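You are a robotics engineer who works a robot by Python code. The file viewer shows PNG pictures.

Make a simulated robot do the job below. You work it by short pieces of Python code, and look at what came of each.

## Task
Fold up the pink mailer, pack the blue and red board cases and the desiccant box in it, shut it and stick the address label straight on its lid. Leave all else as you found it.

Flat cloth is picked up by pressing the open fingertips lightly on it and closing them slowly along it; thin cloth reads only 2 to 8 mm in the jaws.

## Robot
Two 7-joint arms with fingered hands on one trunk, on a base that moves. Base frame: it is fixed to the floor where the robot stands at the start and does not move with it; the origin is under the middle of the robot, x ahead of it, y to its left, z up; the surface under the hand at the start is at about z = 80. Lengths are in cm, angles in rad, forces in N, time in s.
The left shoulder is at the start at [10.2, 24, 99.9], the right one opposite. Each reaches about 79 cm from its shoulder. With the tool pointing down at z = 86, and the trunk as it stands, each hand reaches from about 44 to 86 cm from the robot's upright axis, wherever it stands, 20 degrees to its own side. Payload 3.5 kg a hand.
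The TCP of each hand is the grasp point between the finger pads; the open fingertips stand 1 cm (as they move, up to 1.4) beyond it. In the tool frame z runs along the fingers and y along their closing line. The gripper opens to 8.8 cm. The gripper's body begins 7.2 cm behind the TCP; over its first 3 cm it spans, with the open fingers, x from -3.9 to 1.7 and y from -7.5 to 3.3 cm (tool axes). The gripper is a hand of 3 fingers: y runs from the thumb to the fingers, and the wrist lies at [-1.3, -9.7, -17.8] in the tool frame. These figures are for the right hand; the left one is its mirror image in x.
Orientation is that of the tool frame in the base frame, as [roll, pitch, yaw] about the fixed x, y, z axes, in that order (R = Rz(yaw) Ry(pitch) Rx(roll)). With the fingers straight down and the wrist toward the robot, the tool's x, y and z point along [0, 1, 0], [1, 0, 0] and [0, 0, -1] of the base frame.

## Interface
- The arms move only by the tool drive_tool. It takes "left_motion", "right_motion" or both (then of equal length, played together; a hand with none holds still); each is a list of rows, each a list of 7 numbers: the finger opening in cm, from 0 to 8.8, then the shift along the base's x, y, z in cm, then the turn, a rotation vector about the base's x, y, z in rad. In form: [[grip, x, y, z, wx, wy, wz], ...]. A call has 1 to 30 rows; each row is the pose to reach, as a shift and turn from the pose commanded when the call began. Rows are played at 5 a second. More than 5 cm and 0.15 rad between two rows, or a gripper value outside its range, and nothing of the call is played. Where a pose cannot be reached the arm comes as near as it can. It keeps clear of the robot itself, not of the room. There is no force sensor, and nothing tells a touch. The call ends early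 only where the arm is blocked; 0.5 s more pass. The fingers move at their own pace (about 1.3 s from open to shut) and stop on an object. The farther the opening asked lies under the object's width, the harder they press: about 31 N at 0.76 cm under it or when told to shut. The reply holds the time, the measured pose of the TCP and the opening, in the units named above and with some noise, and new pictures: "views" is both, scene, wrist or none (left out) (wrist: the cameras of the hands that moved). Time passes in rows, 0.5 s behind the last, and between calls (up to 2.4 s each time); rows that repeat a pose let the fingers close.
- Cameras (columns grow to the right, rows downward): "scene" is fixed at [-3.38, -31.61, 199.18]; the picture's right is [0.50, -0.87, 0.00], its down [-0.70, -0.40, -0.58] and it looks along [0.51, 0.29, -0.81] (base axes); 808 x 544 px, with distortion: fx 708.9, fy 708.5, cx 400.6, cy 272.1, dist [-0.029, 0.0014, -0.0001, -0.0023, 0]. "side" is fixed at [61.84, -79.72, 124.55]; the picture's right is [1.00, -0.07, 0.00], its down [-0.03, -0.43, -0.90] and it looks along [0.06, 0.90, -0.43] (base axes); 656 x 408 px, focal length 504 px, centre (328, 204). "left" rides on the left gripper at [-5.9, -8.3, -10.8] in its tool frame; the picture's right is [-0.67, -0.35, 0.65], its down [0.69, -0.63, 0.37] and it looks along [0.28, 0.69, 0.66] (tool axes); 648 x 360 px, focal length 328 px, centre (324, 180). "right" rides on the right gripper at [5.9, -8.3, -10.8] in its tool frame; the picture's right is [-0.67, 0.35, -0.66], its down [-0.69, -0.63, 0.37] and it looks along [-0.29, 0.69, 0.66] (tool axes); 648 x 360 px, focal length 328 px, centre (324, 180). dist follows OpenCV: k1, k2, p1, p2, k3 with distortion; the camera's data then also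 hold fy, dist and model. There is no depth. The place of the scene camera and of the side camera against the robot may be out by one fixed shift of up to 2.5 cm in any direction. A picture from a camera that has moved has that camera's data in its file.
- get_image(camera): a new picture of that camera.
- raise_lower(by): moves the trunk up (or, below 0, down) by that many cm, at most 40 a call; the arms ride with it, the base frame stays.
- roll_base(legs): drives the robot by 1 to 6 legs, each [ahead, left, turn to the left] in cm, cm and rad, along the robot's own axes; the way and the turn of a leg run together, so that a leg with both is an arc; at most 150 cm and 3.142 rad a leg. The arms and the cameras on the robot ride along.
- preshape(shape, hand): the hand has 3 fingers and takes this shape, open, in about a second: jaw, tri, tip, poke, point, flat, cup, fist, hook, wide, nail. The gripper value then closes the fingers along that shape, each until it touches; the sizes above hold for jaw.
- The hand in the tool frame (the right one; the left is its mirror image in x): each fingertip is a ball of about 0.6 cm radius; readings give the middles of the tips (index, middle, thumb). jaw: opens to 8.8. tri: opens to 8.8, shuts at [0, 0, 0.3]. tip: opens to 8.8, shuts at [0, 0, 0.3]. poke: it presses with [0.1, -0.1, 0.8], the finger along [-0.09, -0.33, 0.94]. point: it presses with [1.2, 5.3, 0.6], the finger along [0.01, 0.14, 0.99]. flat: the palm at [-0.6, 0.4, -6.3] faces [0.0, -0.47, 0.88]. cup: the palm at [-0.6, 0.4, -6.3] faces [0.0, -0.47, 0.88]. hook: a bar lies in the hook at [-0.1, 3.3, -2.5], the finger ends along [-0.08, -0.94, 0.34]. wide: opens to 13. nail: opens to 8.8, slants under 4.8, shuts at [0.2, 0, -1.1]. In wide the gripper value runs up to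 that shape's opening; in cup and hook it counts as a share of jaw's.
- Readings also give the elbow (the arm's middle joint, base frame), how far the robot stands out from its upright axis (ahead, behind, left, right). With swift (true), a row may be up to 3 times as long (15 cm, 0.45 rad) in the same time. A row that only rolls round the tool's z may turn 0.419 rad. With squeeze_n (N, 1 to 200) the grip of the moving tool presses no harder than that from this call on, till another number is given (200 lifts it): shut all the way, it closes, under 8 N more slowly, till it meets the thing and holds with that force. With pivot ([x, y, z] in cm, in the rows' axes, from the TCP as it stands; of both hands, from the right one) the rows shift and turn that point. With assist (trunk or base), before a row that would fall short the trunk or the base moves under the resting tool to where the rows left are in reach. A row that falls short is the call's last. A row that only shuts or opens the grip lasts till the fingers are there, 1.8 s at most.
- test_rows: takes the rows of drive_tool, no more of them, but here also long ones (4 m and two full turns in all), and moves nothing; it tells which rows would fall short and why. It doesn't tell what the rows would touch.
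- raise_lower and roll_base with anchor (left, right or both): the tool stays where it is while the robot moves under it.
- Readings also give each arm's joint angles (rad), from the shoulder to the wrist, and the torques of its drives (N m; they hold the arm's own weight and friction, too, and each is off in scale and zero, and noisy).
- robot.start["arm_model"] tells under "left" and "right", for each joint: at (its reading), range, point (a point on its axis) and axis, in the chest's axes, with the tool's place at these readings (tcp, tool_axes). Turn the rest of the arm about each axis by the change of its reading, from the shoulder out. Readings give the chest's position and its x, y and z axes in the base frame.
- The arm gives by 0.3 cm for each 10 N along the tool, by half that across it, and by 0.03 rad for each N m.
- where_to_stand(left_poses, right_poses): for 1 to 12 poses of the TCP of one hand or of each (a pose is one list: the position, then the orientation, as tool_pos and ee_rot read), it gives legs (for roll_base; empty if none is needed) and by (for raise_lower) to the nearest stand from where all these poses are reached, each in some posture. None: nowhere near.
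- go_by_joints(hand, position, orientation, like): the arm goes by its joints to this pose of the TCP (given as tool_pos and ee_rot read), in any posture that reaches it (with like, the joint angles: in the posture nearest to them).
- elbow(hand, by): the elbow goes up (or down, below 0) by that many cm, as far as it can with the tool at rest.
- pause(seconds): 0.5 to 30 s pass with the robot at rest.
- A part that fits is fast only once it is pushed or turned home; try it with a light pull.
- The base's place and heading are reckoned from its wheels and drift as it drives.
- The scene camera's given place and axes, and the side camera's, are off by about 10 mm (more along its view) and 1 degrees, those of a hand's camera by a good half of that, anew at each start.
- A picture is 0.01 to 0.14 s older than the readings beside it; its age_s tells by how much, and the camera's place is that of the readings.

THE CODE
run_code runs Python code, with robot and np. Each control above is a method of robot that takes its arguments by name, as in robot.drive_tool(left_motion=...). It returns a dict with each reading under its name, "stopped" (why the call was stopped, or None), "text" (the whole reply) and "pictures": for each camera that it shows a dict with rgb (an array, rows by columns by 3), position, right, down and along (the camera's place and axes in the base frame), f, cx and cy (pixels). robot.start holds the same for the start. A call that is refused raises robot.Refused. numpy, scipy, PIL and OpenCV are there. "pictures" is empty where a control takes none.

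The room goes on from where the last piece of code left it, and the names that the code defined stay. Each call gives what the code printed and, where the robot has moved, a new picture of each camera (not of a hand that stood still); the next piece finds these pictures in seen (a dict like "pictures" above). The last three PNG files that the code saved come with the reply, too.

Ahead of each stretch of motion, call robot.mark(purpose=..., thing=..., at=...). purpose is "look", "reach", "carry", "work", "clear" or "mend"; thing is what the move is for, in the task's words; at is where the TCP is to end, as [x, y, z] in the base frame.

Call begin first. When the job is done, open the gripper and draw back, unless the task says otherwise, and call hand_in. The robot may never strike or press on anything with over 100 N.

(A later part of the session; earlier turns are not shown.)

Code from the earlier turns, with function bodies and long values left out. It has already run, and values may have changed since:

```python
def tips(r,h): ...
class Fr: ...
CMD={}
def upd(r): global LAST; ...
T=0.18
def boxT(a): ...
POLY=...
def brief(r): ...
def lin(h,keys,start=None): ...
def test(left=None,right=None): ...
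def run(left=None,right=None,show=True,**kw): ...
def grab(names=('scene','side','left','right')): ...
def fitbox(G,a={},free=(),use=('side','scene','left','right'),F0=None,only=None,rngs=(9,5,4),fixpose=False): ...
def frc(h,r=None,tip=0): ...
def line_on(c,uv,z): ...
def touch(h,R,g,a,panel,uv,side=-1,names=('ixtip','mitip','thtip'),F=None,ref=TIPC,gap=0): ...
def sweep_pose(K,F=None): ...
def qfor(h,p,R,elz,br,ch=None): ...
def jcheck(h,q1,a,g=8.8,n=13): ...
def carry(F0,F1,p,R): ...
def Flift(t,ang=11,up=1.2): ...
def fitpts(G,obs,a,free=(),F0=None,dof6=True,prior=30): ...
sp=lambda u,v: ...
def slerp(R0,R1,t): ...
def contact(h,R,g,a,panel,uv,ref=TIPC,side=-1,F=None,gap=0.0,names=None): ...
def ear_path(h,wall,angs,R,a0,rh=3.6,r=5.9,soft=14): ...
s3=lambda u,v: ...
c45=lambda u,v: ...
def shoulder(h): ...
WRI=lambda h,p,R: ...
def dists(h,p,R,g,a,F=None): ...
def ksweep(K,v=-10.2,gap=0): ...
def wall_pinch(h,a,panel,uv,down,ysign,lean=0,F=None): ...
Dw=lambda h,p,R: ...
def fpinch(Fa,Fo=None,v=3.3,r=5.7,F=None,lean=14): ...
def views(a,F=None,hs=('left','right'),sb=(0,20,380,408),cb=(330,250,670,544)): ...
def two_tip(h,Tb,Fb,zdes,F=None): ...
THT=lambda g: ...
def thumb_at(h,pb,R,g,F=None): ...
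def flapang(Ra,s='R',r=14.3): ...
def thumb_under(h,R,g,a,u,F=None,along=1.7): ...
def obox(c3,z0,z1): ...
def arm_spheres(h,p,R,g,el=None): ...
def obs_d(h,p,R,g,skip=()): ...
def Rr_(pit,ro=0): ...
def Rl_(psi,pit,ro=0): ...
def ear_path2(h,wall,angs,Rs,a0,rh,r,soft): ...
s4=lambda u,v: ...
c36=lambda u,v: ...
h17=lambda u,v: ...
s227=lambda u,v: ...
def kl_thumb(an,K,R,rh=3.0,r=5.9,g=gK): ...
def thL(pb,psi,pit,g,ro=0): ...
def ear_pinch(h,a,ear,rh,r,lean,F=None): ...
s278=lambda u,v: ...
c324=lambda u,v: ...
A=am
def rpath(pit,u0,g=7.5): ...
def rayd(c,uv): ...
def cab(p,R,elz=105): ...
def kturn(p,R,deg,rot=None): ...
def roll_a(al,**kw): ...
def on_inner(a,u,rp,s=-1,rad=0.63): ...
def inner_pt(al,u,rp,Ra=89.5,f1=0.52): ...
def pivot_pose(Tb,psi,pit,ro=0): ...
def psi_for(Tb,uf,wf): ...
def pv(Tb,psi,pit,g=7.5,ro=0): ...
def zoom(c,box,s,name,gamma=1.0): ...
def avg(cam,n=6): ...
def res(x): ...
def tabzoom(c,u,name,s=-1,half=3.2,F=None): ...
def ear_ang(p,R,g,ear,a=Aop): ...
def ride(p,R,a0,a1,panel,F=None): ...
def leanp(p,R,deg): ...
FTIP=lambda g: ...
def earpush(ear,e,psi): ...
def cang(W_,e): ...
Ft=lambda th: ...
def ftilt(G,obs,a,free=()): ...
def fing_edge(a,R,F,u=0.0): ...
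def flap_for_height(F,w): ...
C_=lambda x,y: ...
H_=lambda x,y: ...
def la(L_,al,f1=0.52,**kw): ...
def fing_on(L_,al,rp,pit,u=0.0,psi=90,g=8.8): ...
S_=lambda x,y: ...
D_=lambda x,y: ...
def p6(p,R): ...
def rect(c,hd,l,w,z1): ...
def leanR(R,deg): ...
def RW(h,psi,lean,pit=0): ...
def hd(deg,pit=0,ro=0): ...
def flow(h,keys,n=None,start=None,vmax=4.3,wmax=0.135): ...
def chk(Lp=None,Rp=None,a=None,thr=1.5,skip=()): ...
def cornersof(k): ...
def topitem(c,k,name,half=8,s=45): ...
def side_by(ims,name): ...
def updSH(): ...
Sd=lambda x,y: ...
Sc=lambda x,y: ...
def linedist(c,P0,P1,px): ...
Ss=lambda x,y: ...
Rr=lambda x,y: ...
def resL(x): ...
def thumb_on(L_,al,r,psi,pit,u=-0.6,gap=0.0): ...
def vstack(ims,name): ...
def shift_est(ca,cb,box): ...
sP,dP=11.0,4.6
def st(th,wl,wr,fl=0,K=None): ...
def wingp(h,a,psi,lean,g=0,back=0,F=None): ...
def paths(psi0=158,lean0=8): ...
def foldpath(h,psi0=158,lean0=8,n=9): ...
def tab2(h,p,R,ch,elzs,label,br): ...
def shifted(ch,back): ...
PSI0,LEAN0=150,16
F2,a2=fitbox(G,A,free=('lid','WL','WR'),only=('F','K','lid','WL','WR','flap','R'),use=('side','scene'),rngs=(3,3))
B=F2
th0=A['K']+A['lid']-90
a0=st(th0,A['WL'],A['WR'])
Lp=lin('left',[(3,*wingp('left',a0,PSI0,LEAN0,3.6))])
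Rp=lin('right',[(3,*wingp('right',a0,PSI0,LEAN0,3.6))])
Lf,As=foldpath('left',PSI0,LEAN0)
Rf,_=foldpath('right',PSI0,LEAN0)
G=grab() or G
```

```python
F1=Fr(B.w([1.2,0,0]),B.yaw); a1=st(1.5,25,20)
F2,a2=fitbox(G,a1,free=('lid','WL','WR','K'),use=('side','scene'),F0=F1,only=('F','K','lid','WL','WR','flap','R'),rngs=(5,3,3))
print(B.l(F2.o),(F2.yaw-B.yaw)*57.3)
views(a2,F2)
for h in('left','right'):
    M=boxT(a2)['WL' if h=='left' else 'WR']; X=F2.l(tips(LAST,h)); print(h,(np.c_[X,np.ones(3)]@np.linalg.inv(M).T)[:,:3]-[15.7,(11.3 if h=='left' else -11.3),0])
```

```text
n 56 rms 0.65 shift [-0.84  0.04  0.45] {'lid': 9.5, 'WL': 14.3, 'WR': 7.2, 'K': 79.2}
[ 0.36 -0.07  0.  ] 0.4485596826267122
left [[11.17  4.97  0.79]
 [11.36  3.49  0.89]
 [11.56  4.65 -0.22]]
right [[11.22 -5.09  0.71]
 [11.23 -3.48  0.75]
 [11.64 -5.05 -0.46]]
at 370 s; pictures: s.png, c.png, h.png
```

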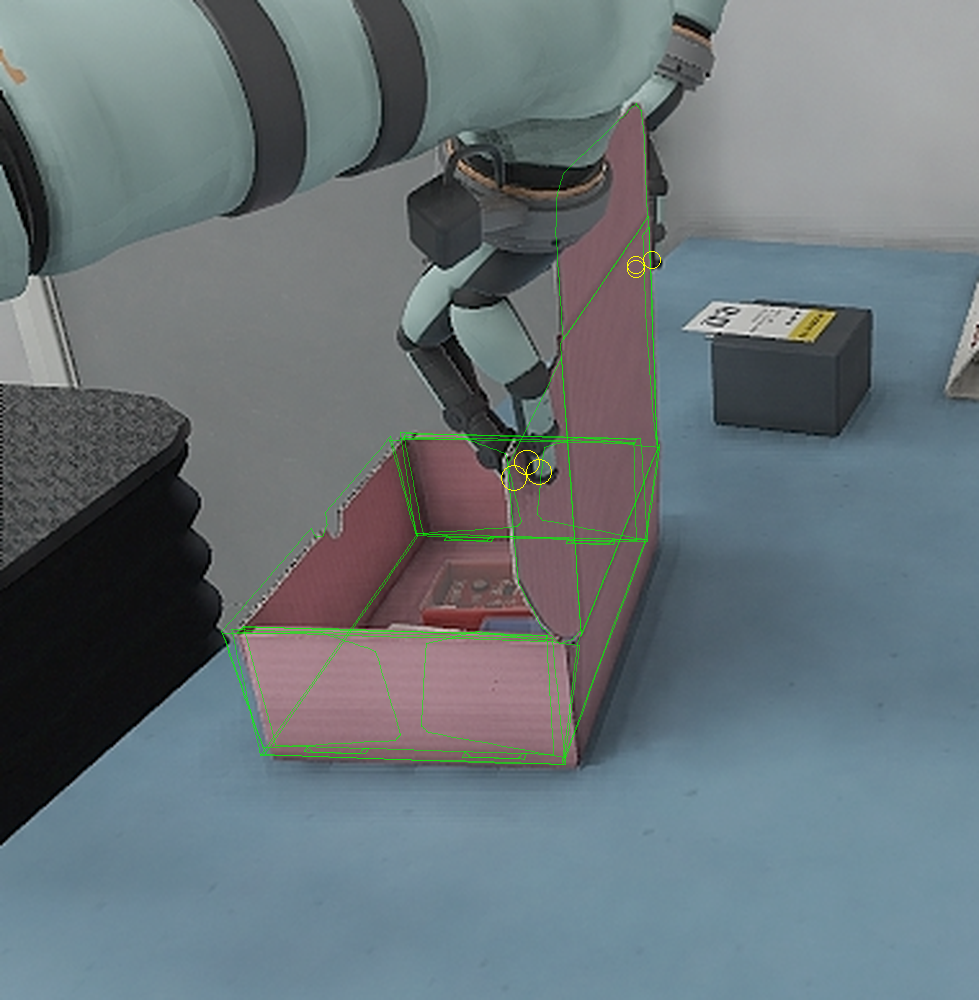

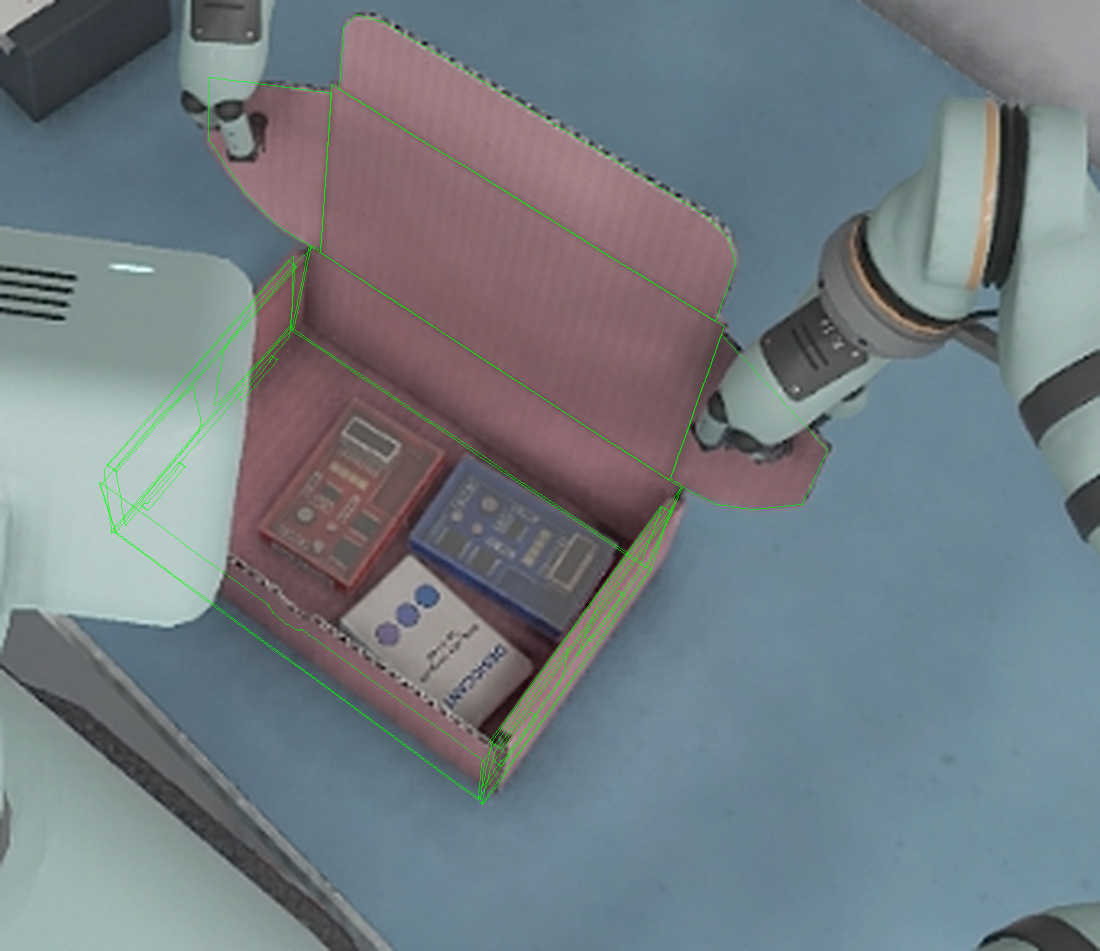

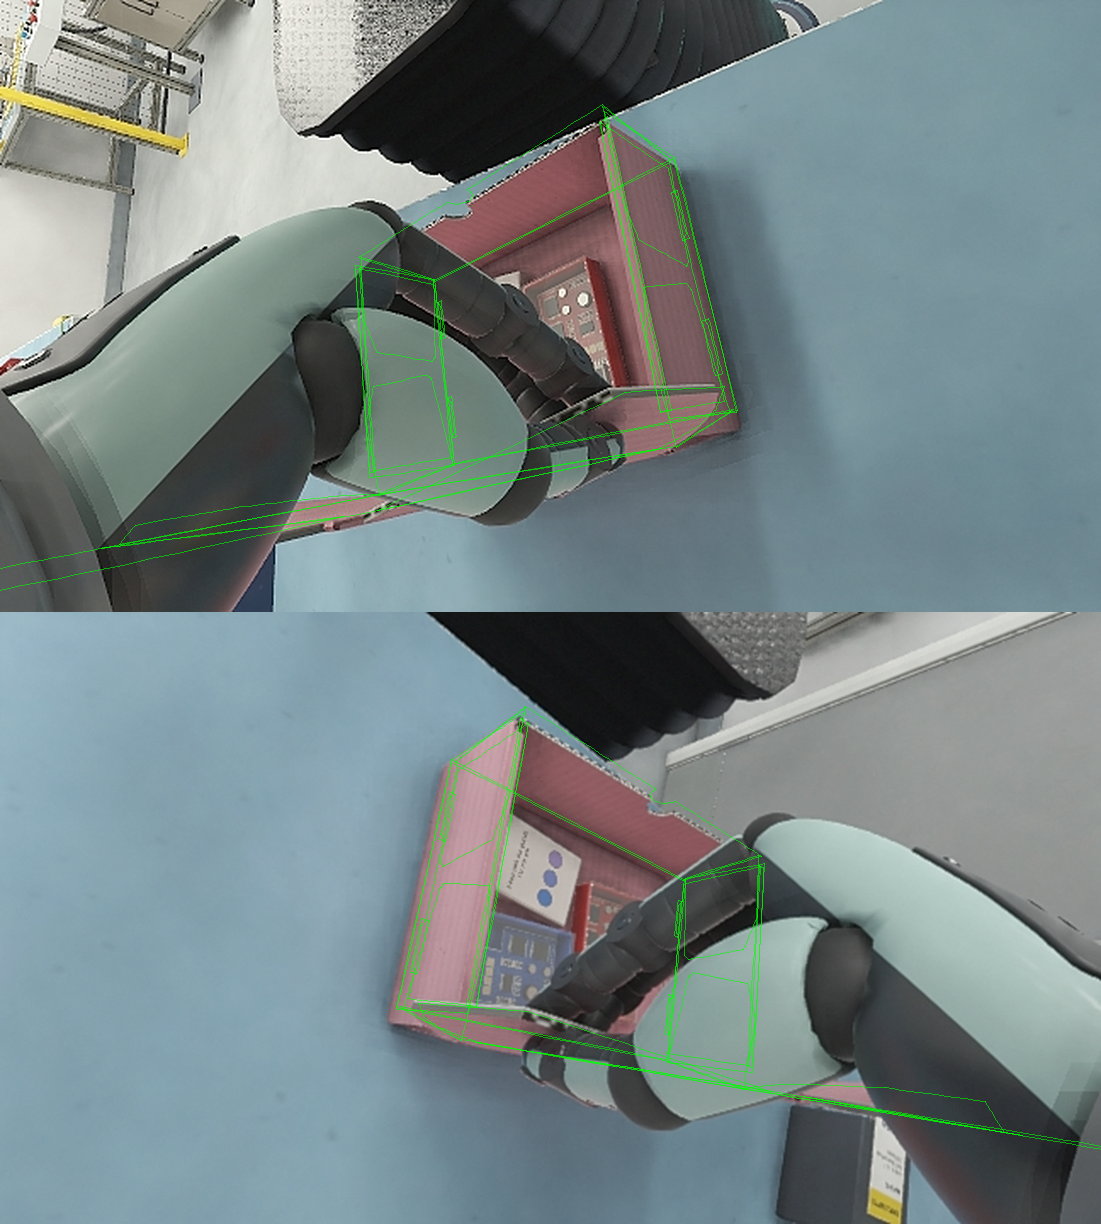

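```python
F1=Fr(B.w([1.15,0,0]),B.yaw); a1=st(-1,14,7)
F2,a2=fitbox(G,a1,free=('lid','WL','WR'),use=('side','scene'),F0=F1,only=('F','K','lid','WL','WR','flap','R'),rngs=(3,3))
print(B.l(F2.o),(F2.yaw-B.yaw)*57.3)
views(a2,F2)
def inwing(a,F,r=None):
  for h in('left','right'):
    M=boxT(a)['WL' if h=='left' else 'WR']; X=F.l(tips(r or LAST,h)); print(h,((np.c_[X,np.ones(3)]@np.linalg.inv(M).T)[:,:3]-[15.7,(11.3 if h=='left' else -11.3),0]).round(2).tolist())
inwing(a2,F2)
```

```text
n 54 rms 0.56 shift [ 0.04 -0.08  0.45] {'lid': 5.4, 'WL': 16.6, 'WR': 7.9}
[ 1.2  -0.07  0.  ] 0.45133184943153304
left [[11.09, 5.02, 0.67], [11.29, 3.55, 0.82], [11.48, 4.66, -0.33]]
right [[11.14, -5.11, 0.73], [11.15, -3.49, 0.79], [11.55, -5.05, -0.45]]
at 370 s; pictures: s.png, c.png, h.png
```

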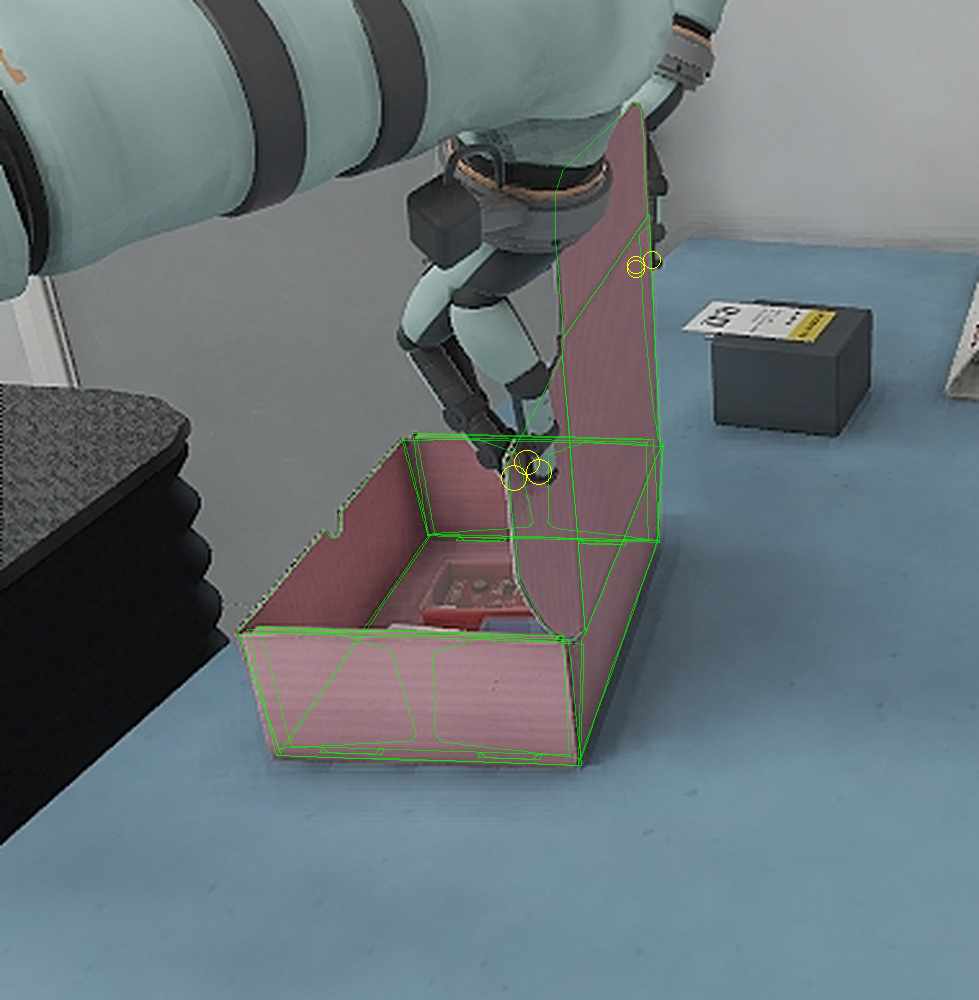

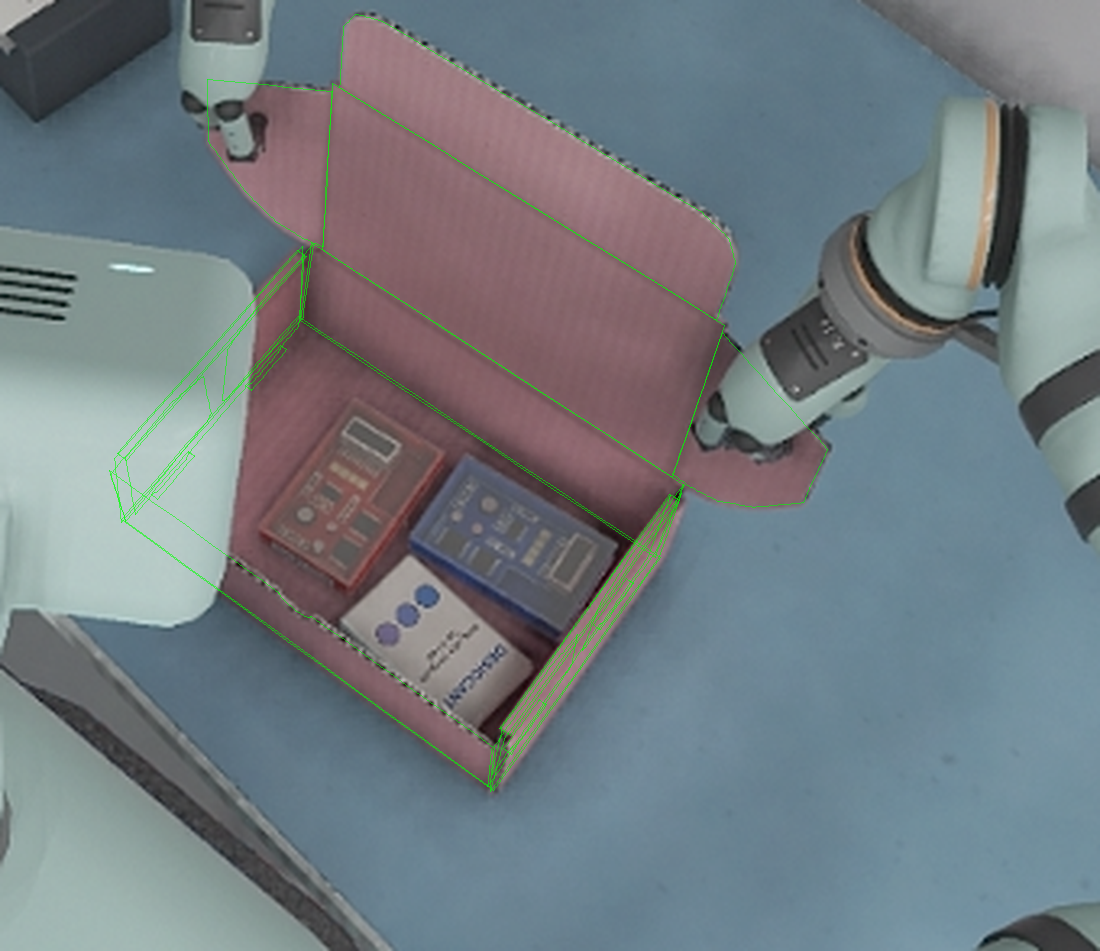

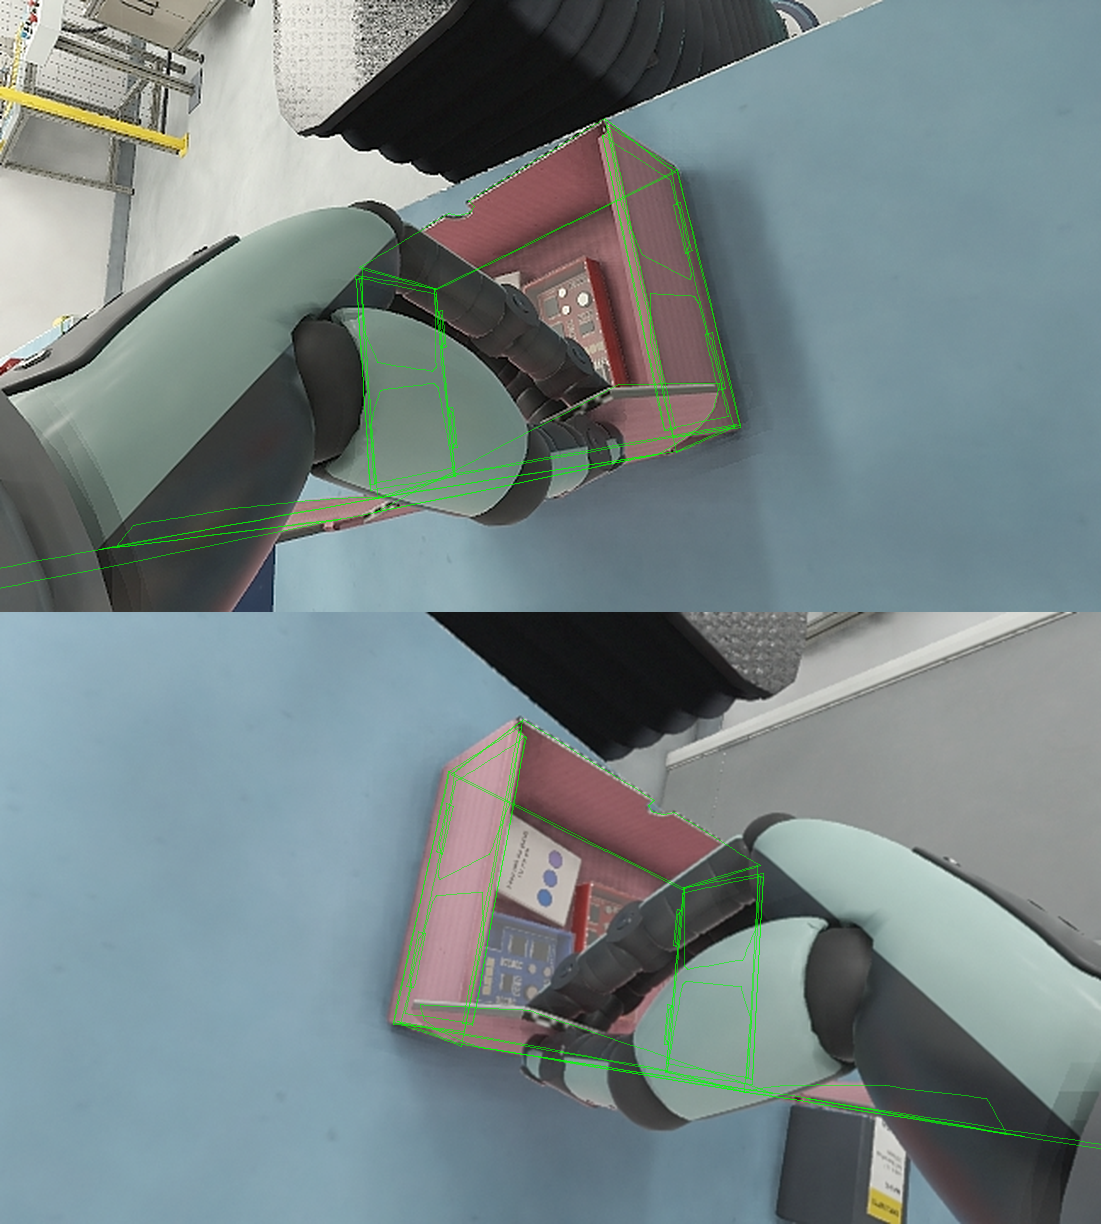

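```python
Bold=B; B=F2; A.update({k:float(a2[k]) for k in('lid','WL','WR')}); th0=A['K']+A['lid']-90; a0=st(th0,A['WL'],A['WR']); sP=11.2
def foldpath2(h,lean1,psi1=90,th1=-5,w1=100,n=10):
    out=[];As=[]; off=CMD[h][0]-wingp(h,a0,PSI0,LEAN0)[0]
    for t in np.linspace(0,1,n+1)[1:]:
        th=th0+(th1-th0)*min(1,t*1.5); a=st(th,A['WL']+(w1-A['WL'])*t,A['WR']+(w1-A['WR'])*t)
        p,R,g=wingp(h,a,PSI0+(psi1-PSI0)*t,LEAN0+(lean1-LEAN0)*min(1,t*1.3)); out.append((p+off*[1-t,1-t,1],R,0)); As.append(a)
    return out,As
for h in CMD: print((CMD[h][0]-wingp(h,a0,PSI0,LEAN0)[0])@B.R)
for l1 in(11,3):
    Lf,As=foldpath2('left',l1); Rf,_=foldpath2('right',l1)
    chk(Lf,Rf,As,thr=2.0); test(Lf,Rf)
```

```text
[ 0.14  0.11 -0.18]
[-0.07 -0.03 -0.23]
0 L [ 7.2 15.6 19.1] Dw42 ['WL:mitip -0.38']  R [  7.6 -15.7  19. ] Dw45 ['WR:mitip -0.32']
1 L [ 6.7 15.2 19.1] Dw41 ['WL:mitip -0.32']  R [  7.1 -15.4  19. ] Dw44 ['WR:mitip -0.27']
2 L [ 6.3 14.8 19.1] Dw40 ['WL:mitip -0.27']  R [  6.6 -15.1  19.1] Dw43 ['WR:mitip -0.22']
3 L [ 6.  14.3 19.2] Dw40 ['WL:mitip -0.21']  R [  6.1 -14.6  19.1] Dw42 ['WR:mitip -0.17']
4 L [ 5.7 13.8 19.3] Dw39 ['WL:mitip -0.15']  R [  5.8 -14.   19.2] Dw41 ['WR:mitip -0.13']
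5 L [ 5.5 13.2 19.3] Dw38 ['WL:ixtip -0.13']  R [  5.6 -13.4  19.3] Dw40 ['WR:mitip -0.08']
6 L [ 5.4 12.5 19.4] Dw37 ['WL:ixtip -0.12']  R [  5.4 -12.7  19.3] Dw39 ['WR:ixtip -0.06']
7 L [ 5.2 11.9 19.4] Dw36 ['WL:ixtip -0.12']  R [  5.2 -12.   19.3] Dw38 ['WR:ixtip -0.08']
8 L [ 5.2 11.2 19.4] Dw35 ['WL:ixtip -0.12']  R [  5.2 -11.2  19.3] Dw38 ['WR:ixtip -0.11']
9 L [ 5.3 10.5 19.4] Dw34 ['WL:ixtip -0.13']  R [  5.3 -10.5  19.3] Dw37 ['WR:ixtip -0.13']
every row is in reach
left fingertips at the last pose, as now bent (base frame): [[51.6, -3.2, 99.2], [52.9, -3.8, 99.6], [52.2, -2.3, 99.4]]
right fingertips at the last pose, as now bent (base frame): [[49.2, -23.3, 99.1], [50.6, -22.8, 99.4], [49.5, -24.5, 99.3]]
0 L [ 7.2 15.6 19.1] Dw42 ['WL:mitip -0.38']  R [  7.6 -15.7  19. ] Dw45 ['WR:mitip -0.32']
1 L [ 6.7 15.2 19.1] Dw42 ['WL:mitip -0.33']  R [  7.1 -15.4  19. ] Dw44 ['WR:mitip -0.27']
2 L [ 6.3 14.8 19.1] Dw41 ['WL:mitip -0.27']  R [  6.6 -15.1  19.1] Dw44 ['WR:mitip -0.22']
3 L [ 6.  14.3 19.2] Dw41 ['WL:mitip -0.21']  R [  6.2 -14.6  19.1] Dw43 ['WR:mitip -0.18']
4 L [ 5.7 13.8 19.3] Dw40 ['WL:mitip -0.15']  R [  5.8 -14.   19.2] Dw43 ['WR:mitip -0.13']
5 L [ 5.6 13.2 19.3] Dw40 ['WL:ixtip -0.12']  R [  5.6 -13.4  19.3] Dw42 ['WR:mitip -0.09']
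6 L [ 5.4 12.5 19.4] Dw39 ['WL:ixtip -0.12']  R [  5.4 -12.7  19.3] Dw42 ['WR:ixtip -0.06']
7 L [ 5.3 11.9 19.4] Dw39 ['WL:ixtip -0.12']  R [  5.3 -12.   19.3] Dw41 ['WR:ixtip -0.08']
8 L [ 5.2 11.2 19.4] Dw38 ['WL:ixtip -0.12']  R [  5.2 -11.2  19.3] Dw40 ['WR:ixtip -0.11']
9 L [ 5.3 10.5 19.4] Dw37 ['WL:ixtip -0.13']  R [  5.3 -10.5  19.3] Dw39 ['WR:ixtip -0.13']
every row is in reach
left fingertips at the last pose, as now bent (base frame): [[51.6, -3.2, 99.3], [52.9, -3.8, 99.5], [52.2, -2.3, 99.4]]
right fingertips at the last pose, as now bent (base frame): [[49.2, -23.3, 99.2], [50.7, -22.8, 99.3], [49.5, -24.5, 99.3]]
at 370 s; pictures: scene, side
```

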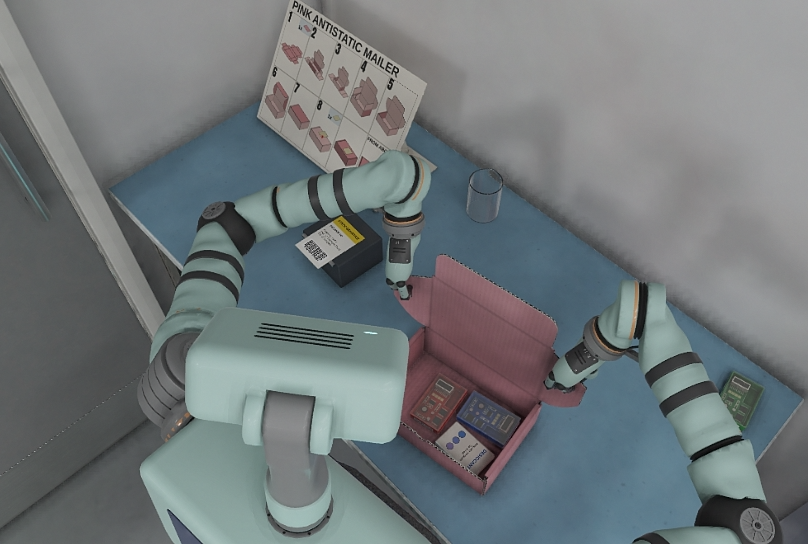

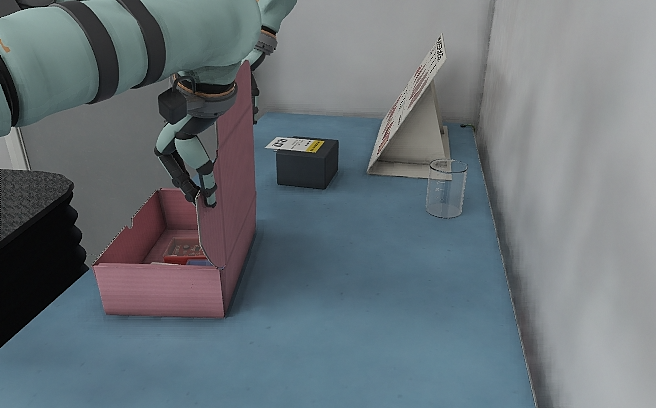

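```python
Lf,As=foldpath2('left',10,psi1=90,th1=-5,w1=99,n=12); Rf,_=foldpath2('right',6,psi1=92,th1=-5,w1=99,n=12)
robot.mark(purpose='work',thing='side wings of the mailer lid',at=[float(x) for x in Lf[-1][0]])
r=run(Lf,Rf)
G=grab() or G
views(As[-1]); inwing(As[-1],B)
print(frc('left'),frc('right'))
```

```text
NOTE ["left joints allow a turn about the tool's z of: [4.189, -1.92]", "right joints allow a turn about the tool's z of: [0.698, -5.76]"]
t 372.8 stopped None
left jaw tcp [ 4.95 10.7  19.55] err(B) [-0.29  0.12  0.18] rot [ 0.32 -0.03  0.01] open 0.19
   tips [[4.52, 10.18, 19.06], [5.82, 10.22, 19.58], [4.81, 11.5, 19.33]] tool [[-0.51, 0.52, 0.41], [0.86, 0.48, 0.12], [-0.18, -0.8, 0.2]]
   q [0.852, 1.04, -0.464, 2.1, 2.032, -1.581, -0.077] tau [9.9, 4.36, 6.17, 1.85, 0.63, 1.06, -0.03] elb [38.54, 30.71, 107.28]
right wide tcp [  5.1  -10.44  19.55] err(B) [-0.16  0.14  0.23] rot [-0.11  0.03 -0.1 ] open 0.34
   tips [[4.61, -10.36, 19.16], [6.04, -9.81, 19.47], [5.03, -11.36, 19.3]] tool [[0.53, 0.1, 0.34], [-0.94, 0.6, 0.18], [0.13, -0.92, 0.24]]
   q [1.145, 0.841, -0.761, 1.925, -2.004, 1.52, 2.204] tau [11.33, 3.28, 6.12, 0.68, 0.11, -0.62, -0.05] elb [30.93, -54.97, 109.15]
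left [[10.94, 5.41, 0.36], [11.57, 4.17, 0.52], [11.23, 4.94, -0.9]]
right [[11.05, -5.31, 0.2], [11.48, -4.01, 0.96], [11.23, -4.75, -0.73]]
[-1.43  4.15  0.08] [-0.7  -2.95  1.7 ]
at 373 s; pictures: scene, right, left, side, s.png, c.png, h.png
```

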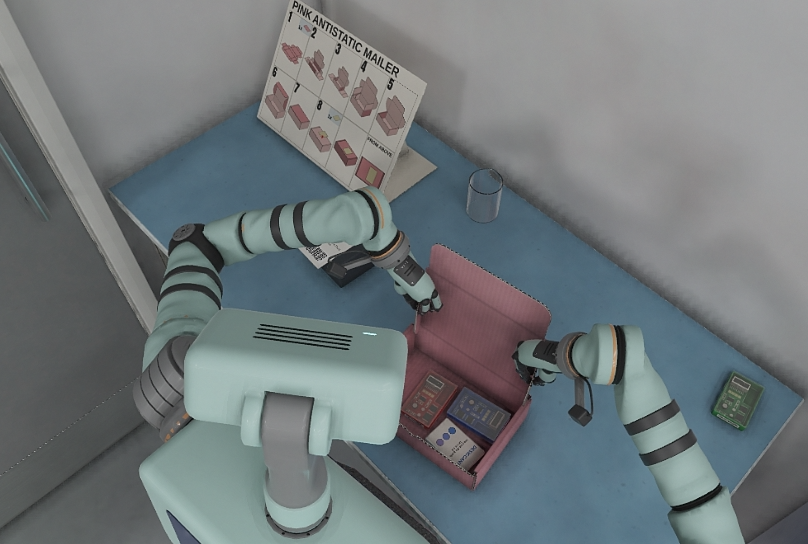

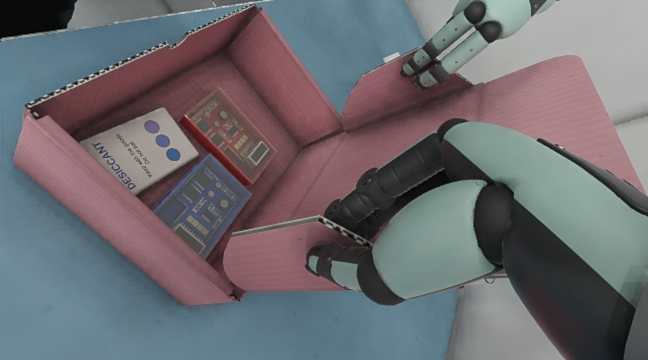

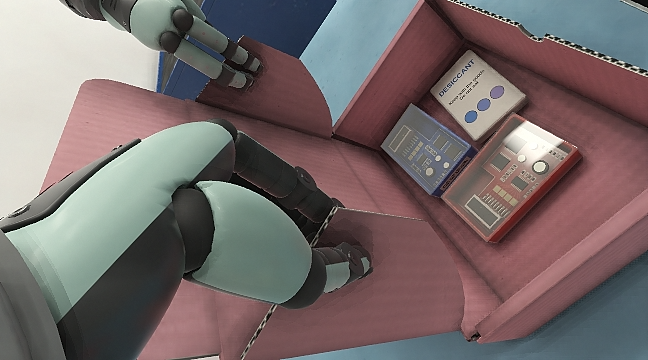

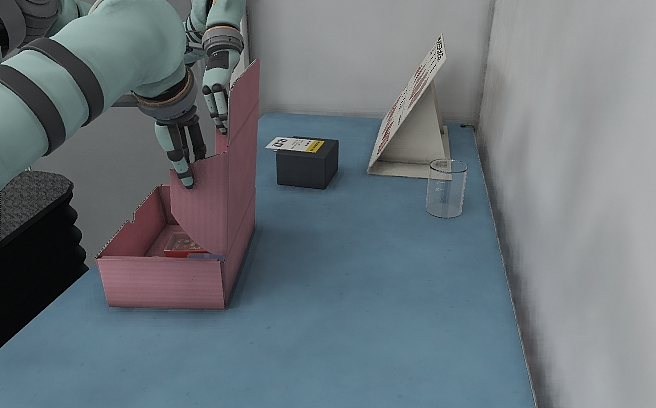

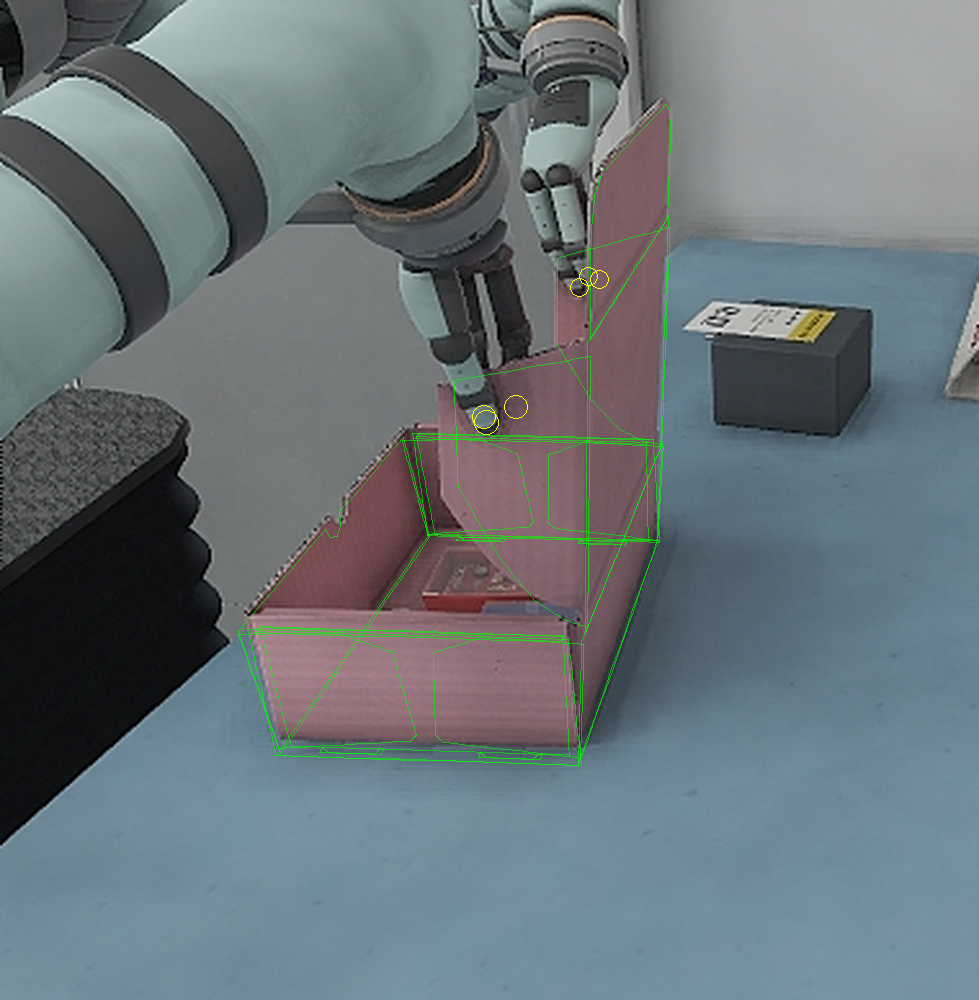

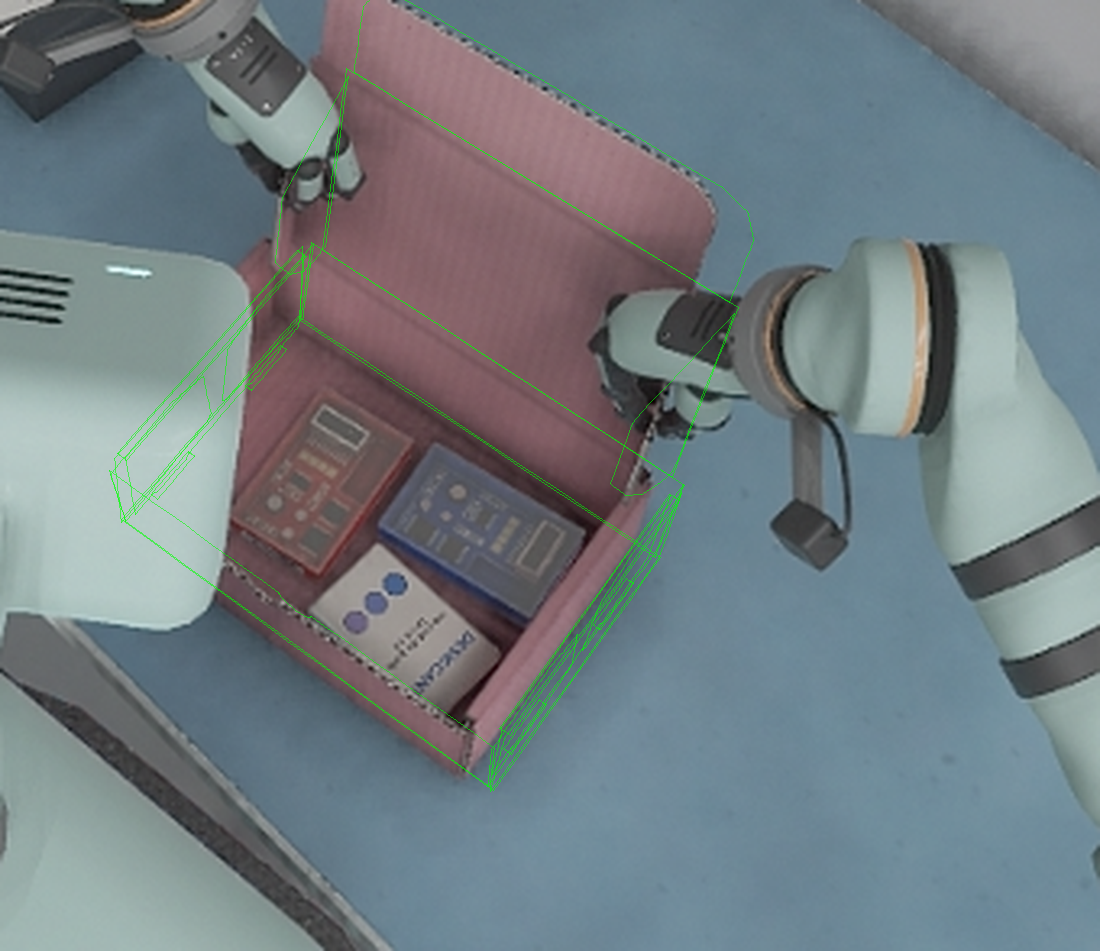

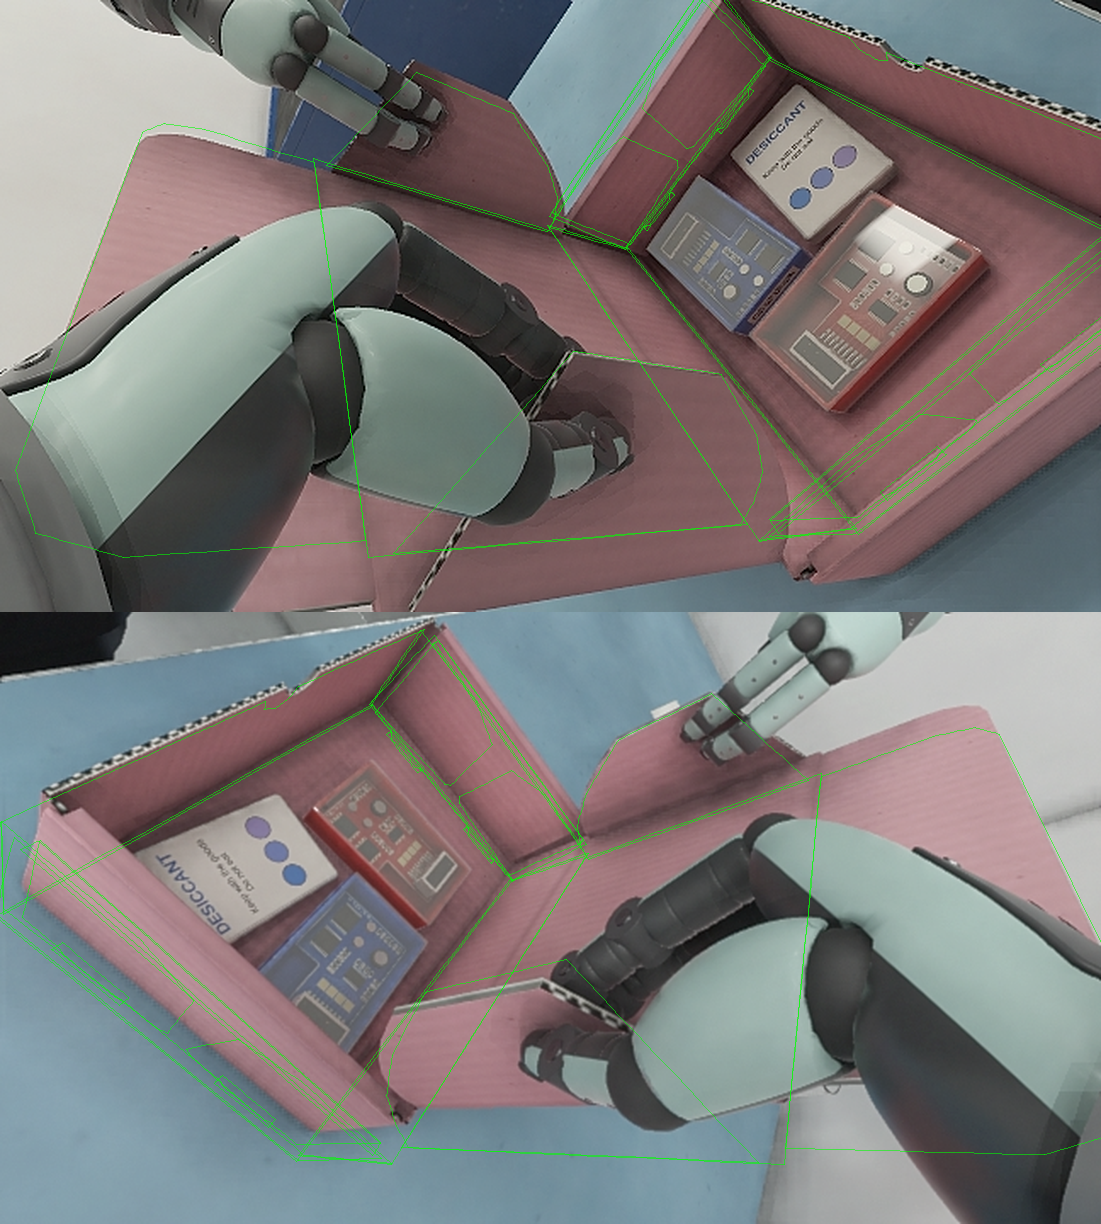

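```python
F1=Fr(B.w([-0.1,1.7,0]),B.yaw); a1=st(-5,118,80)
F2,a2=fitbox(G,a1,free=('lid','WL','WR'),use=('side','scene'),F0=F1,only=('F','K','lid','WR','flap','R'),rngs=(4,3,3))
print(B.l(F2.o),(F2.yaw-B.yaw)*57.3)
F2,a2=fitbox(G,a2,free=('lid','WL','WR'),use=('side','scene','left','right'),F0=F2,only=('F','K','lid','WL','WR','flap','R'),rngs=(8,5,3))
print(B.l(F2.o),(F2.yaw-B.yaw)*57.3)
views(a2,F2); inwing(a2,F2)
```

```text
n 37 rms 0.27 shift [-0.01  0.09  0.11] {'lid': 2.0, 'WL': 118.0, 'WR': 80.0}
[-0.12  1.79  0.  ] 0.10694636436982295
n 73 rms 0.33 shift [-0.04 -0.   -0.03] {'lid': 1.9, 'WL': 113.2, 'WR': 72.5}
[-0.16  1.78  0.  ] 0.0813641364093488
left [[11.03, 5.7, 0.81], [11.65, 4.53, 1.27], [11.32, 4.94, -0.3]]
right [[11.13, -4.94, 0.76], [11.55, -3.44, 0.86], [11.31, -4.85, -0.32]]
at 373 s; pictures: s.png, c.png, h.png
```

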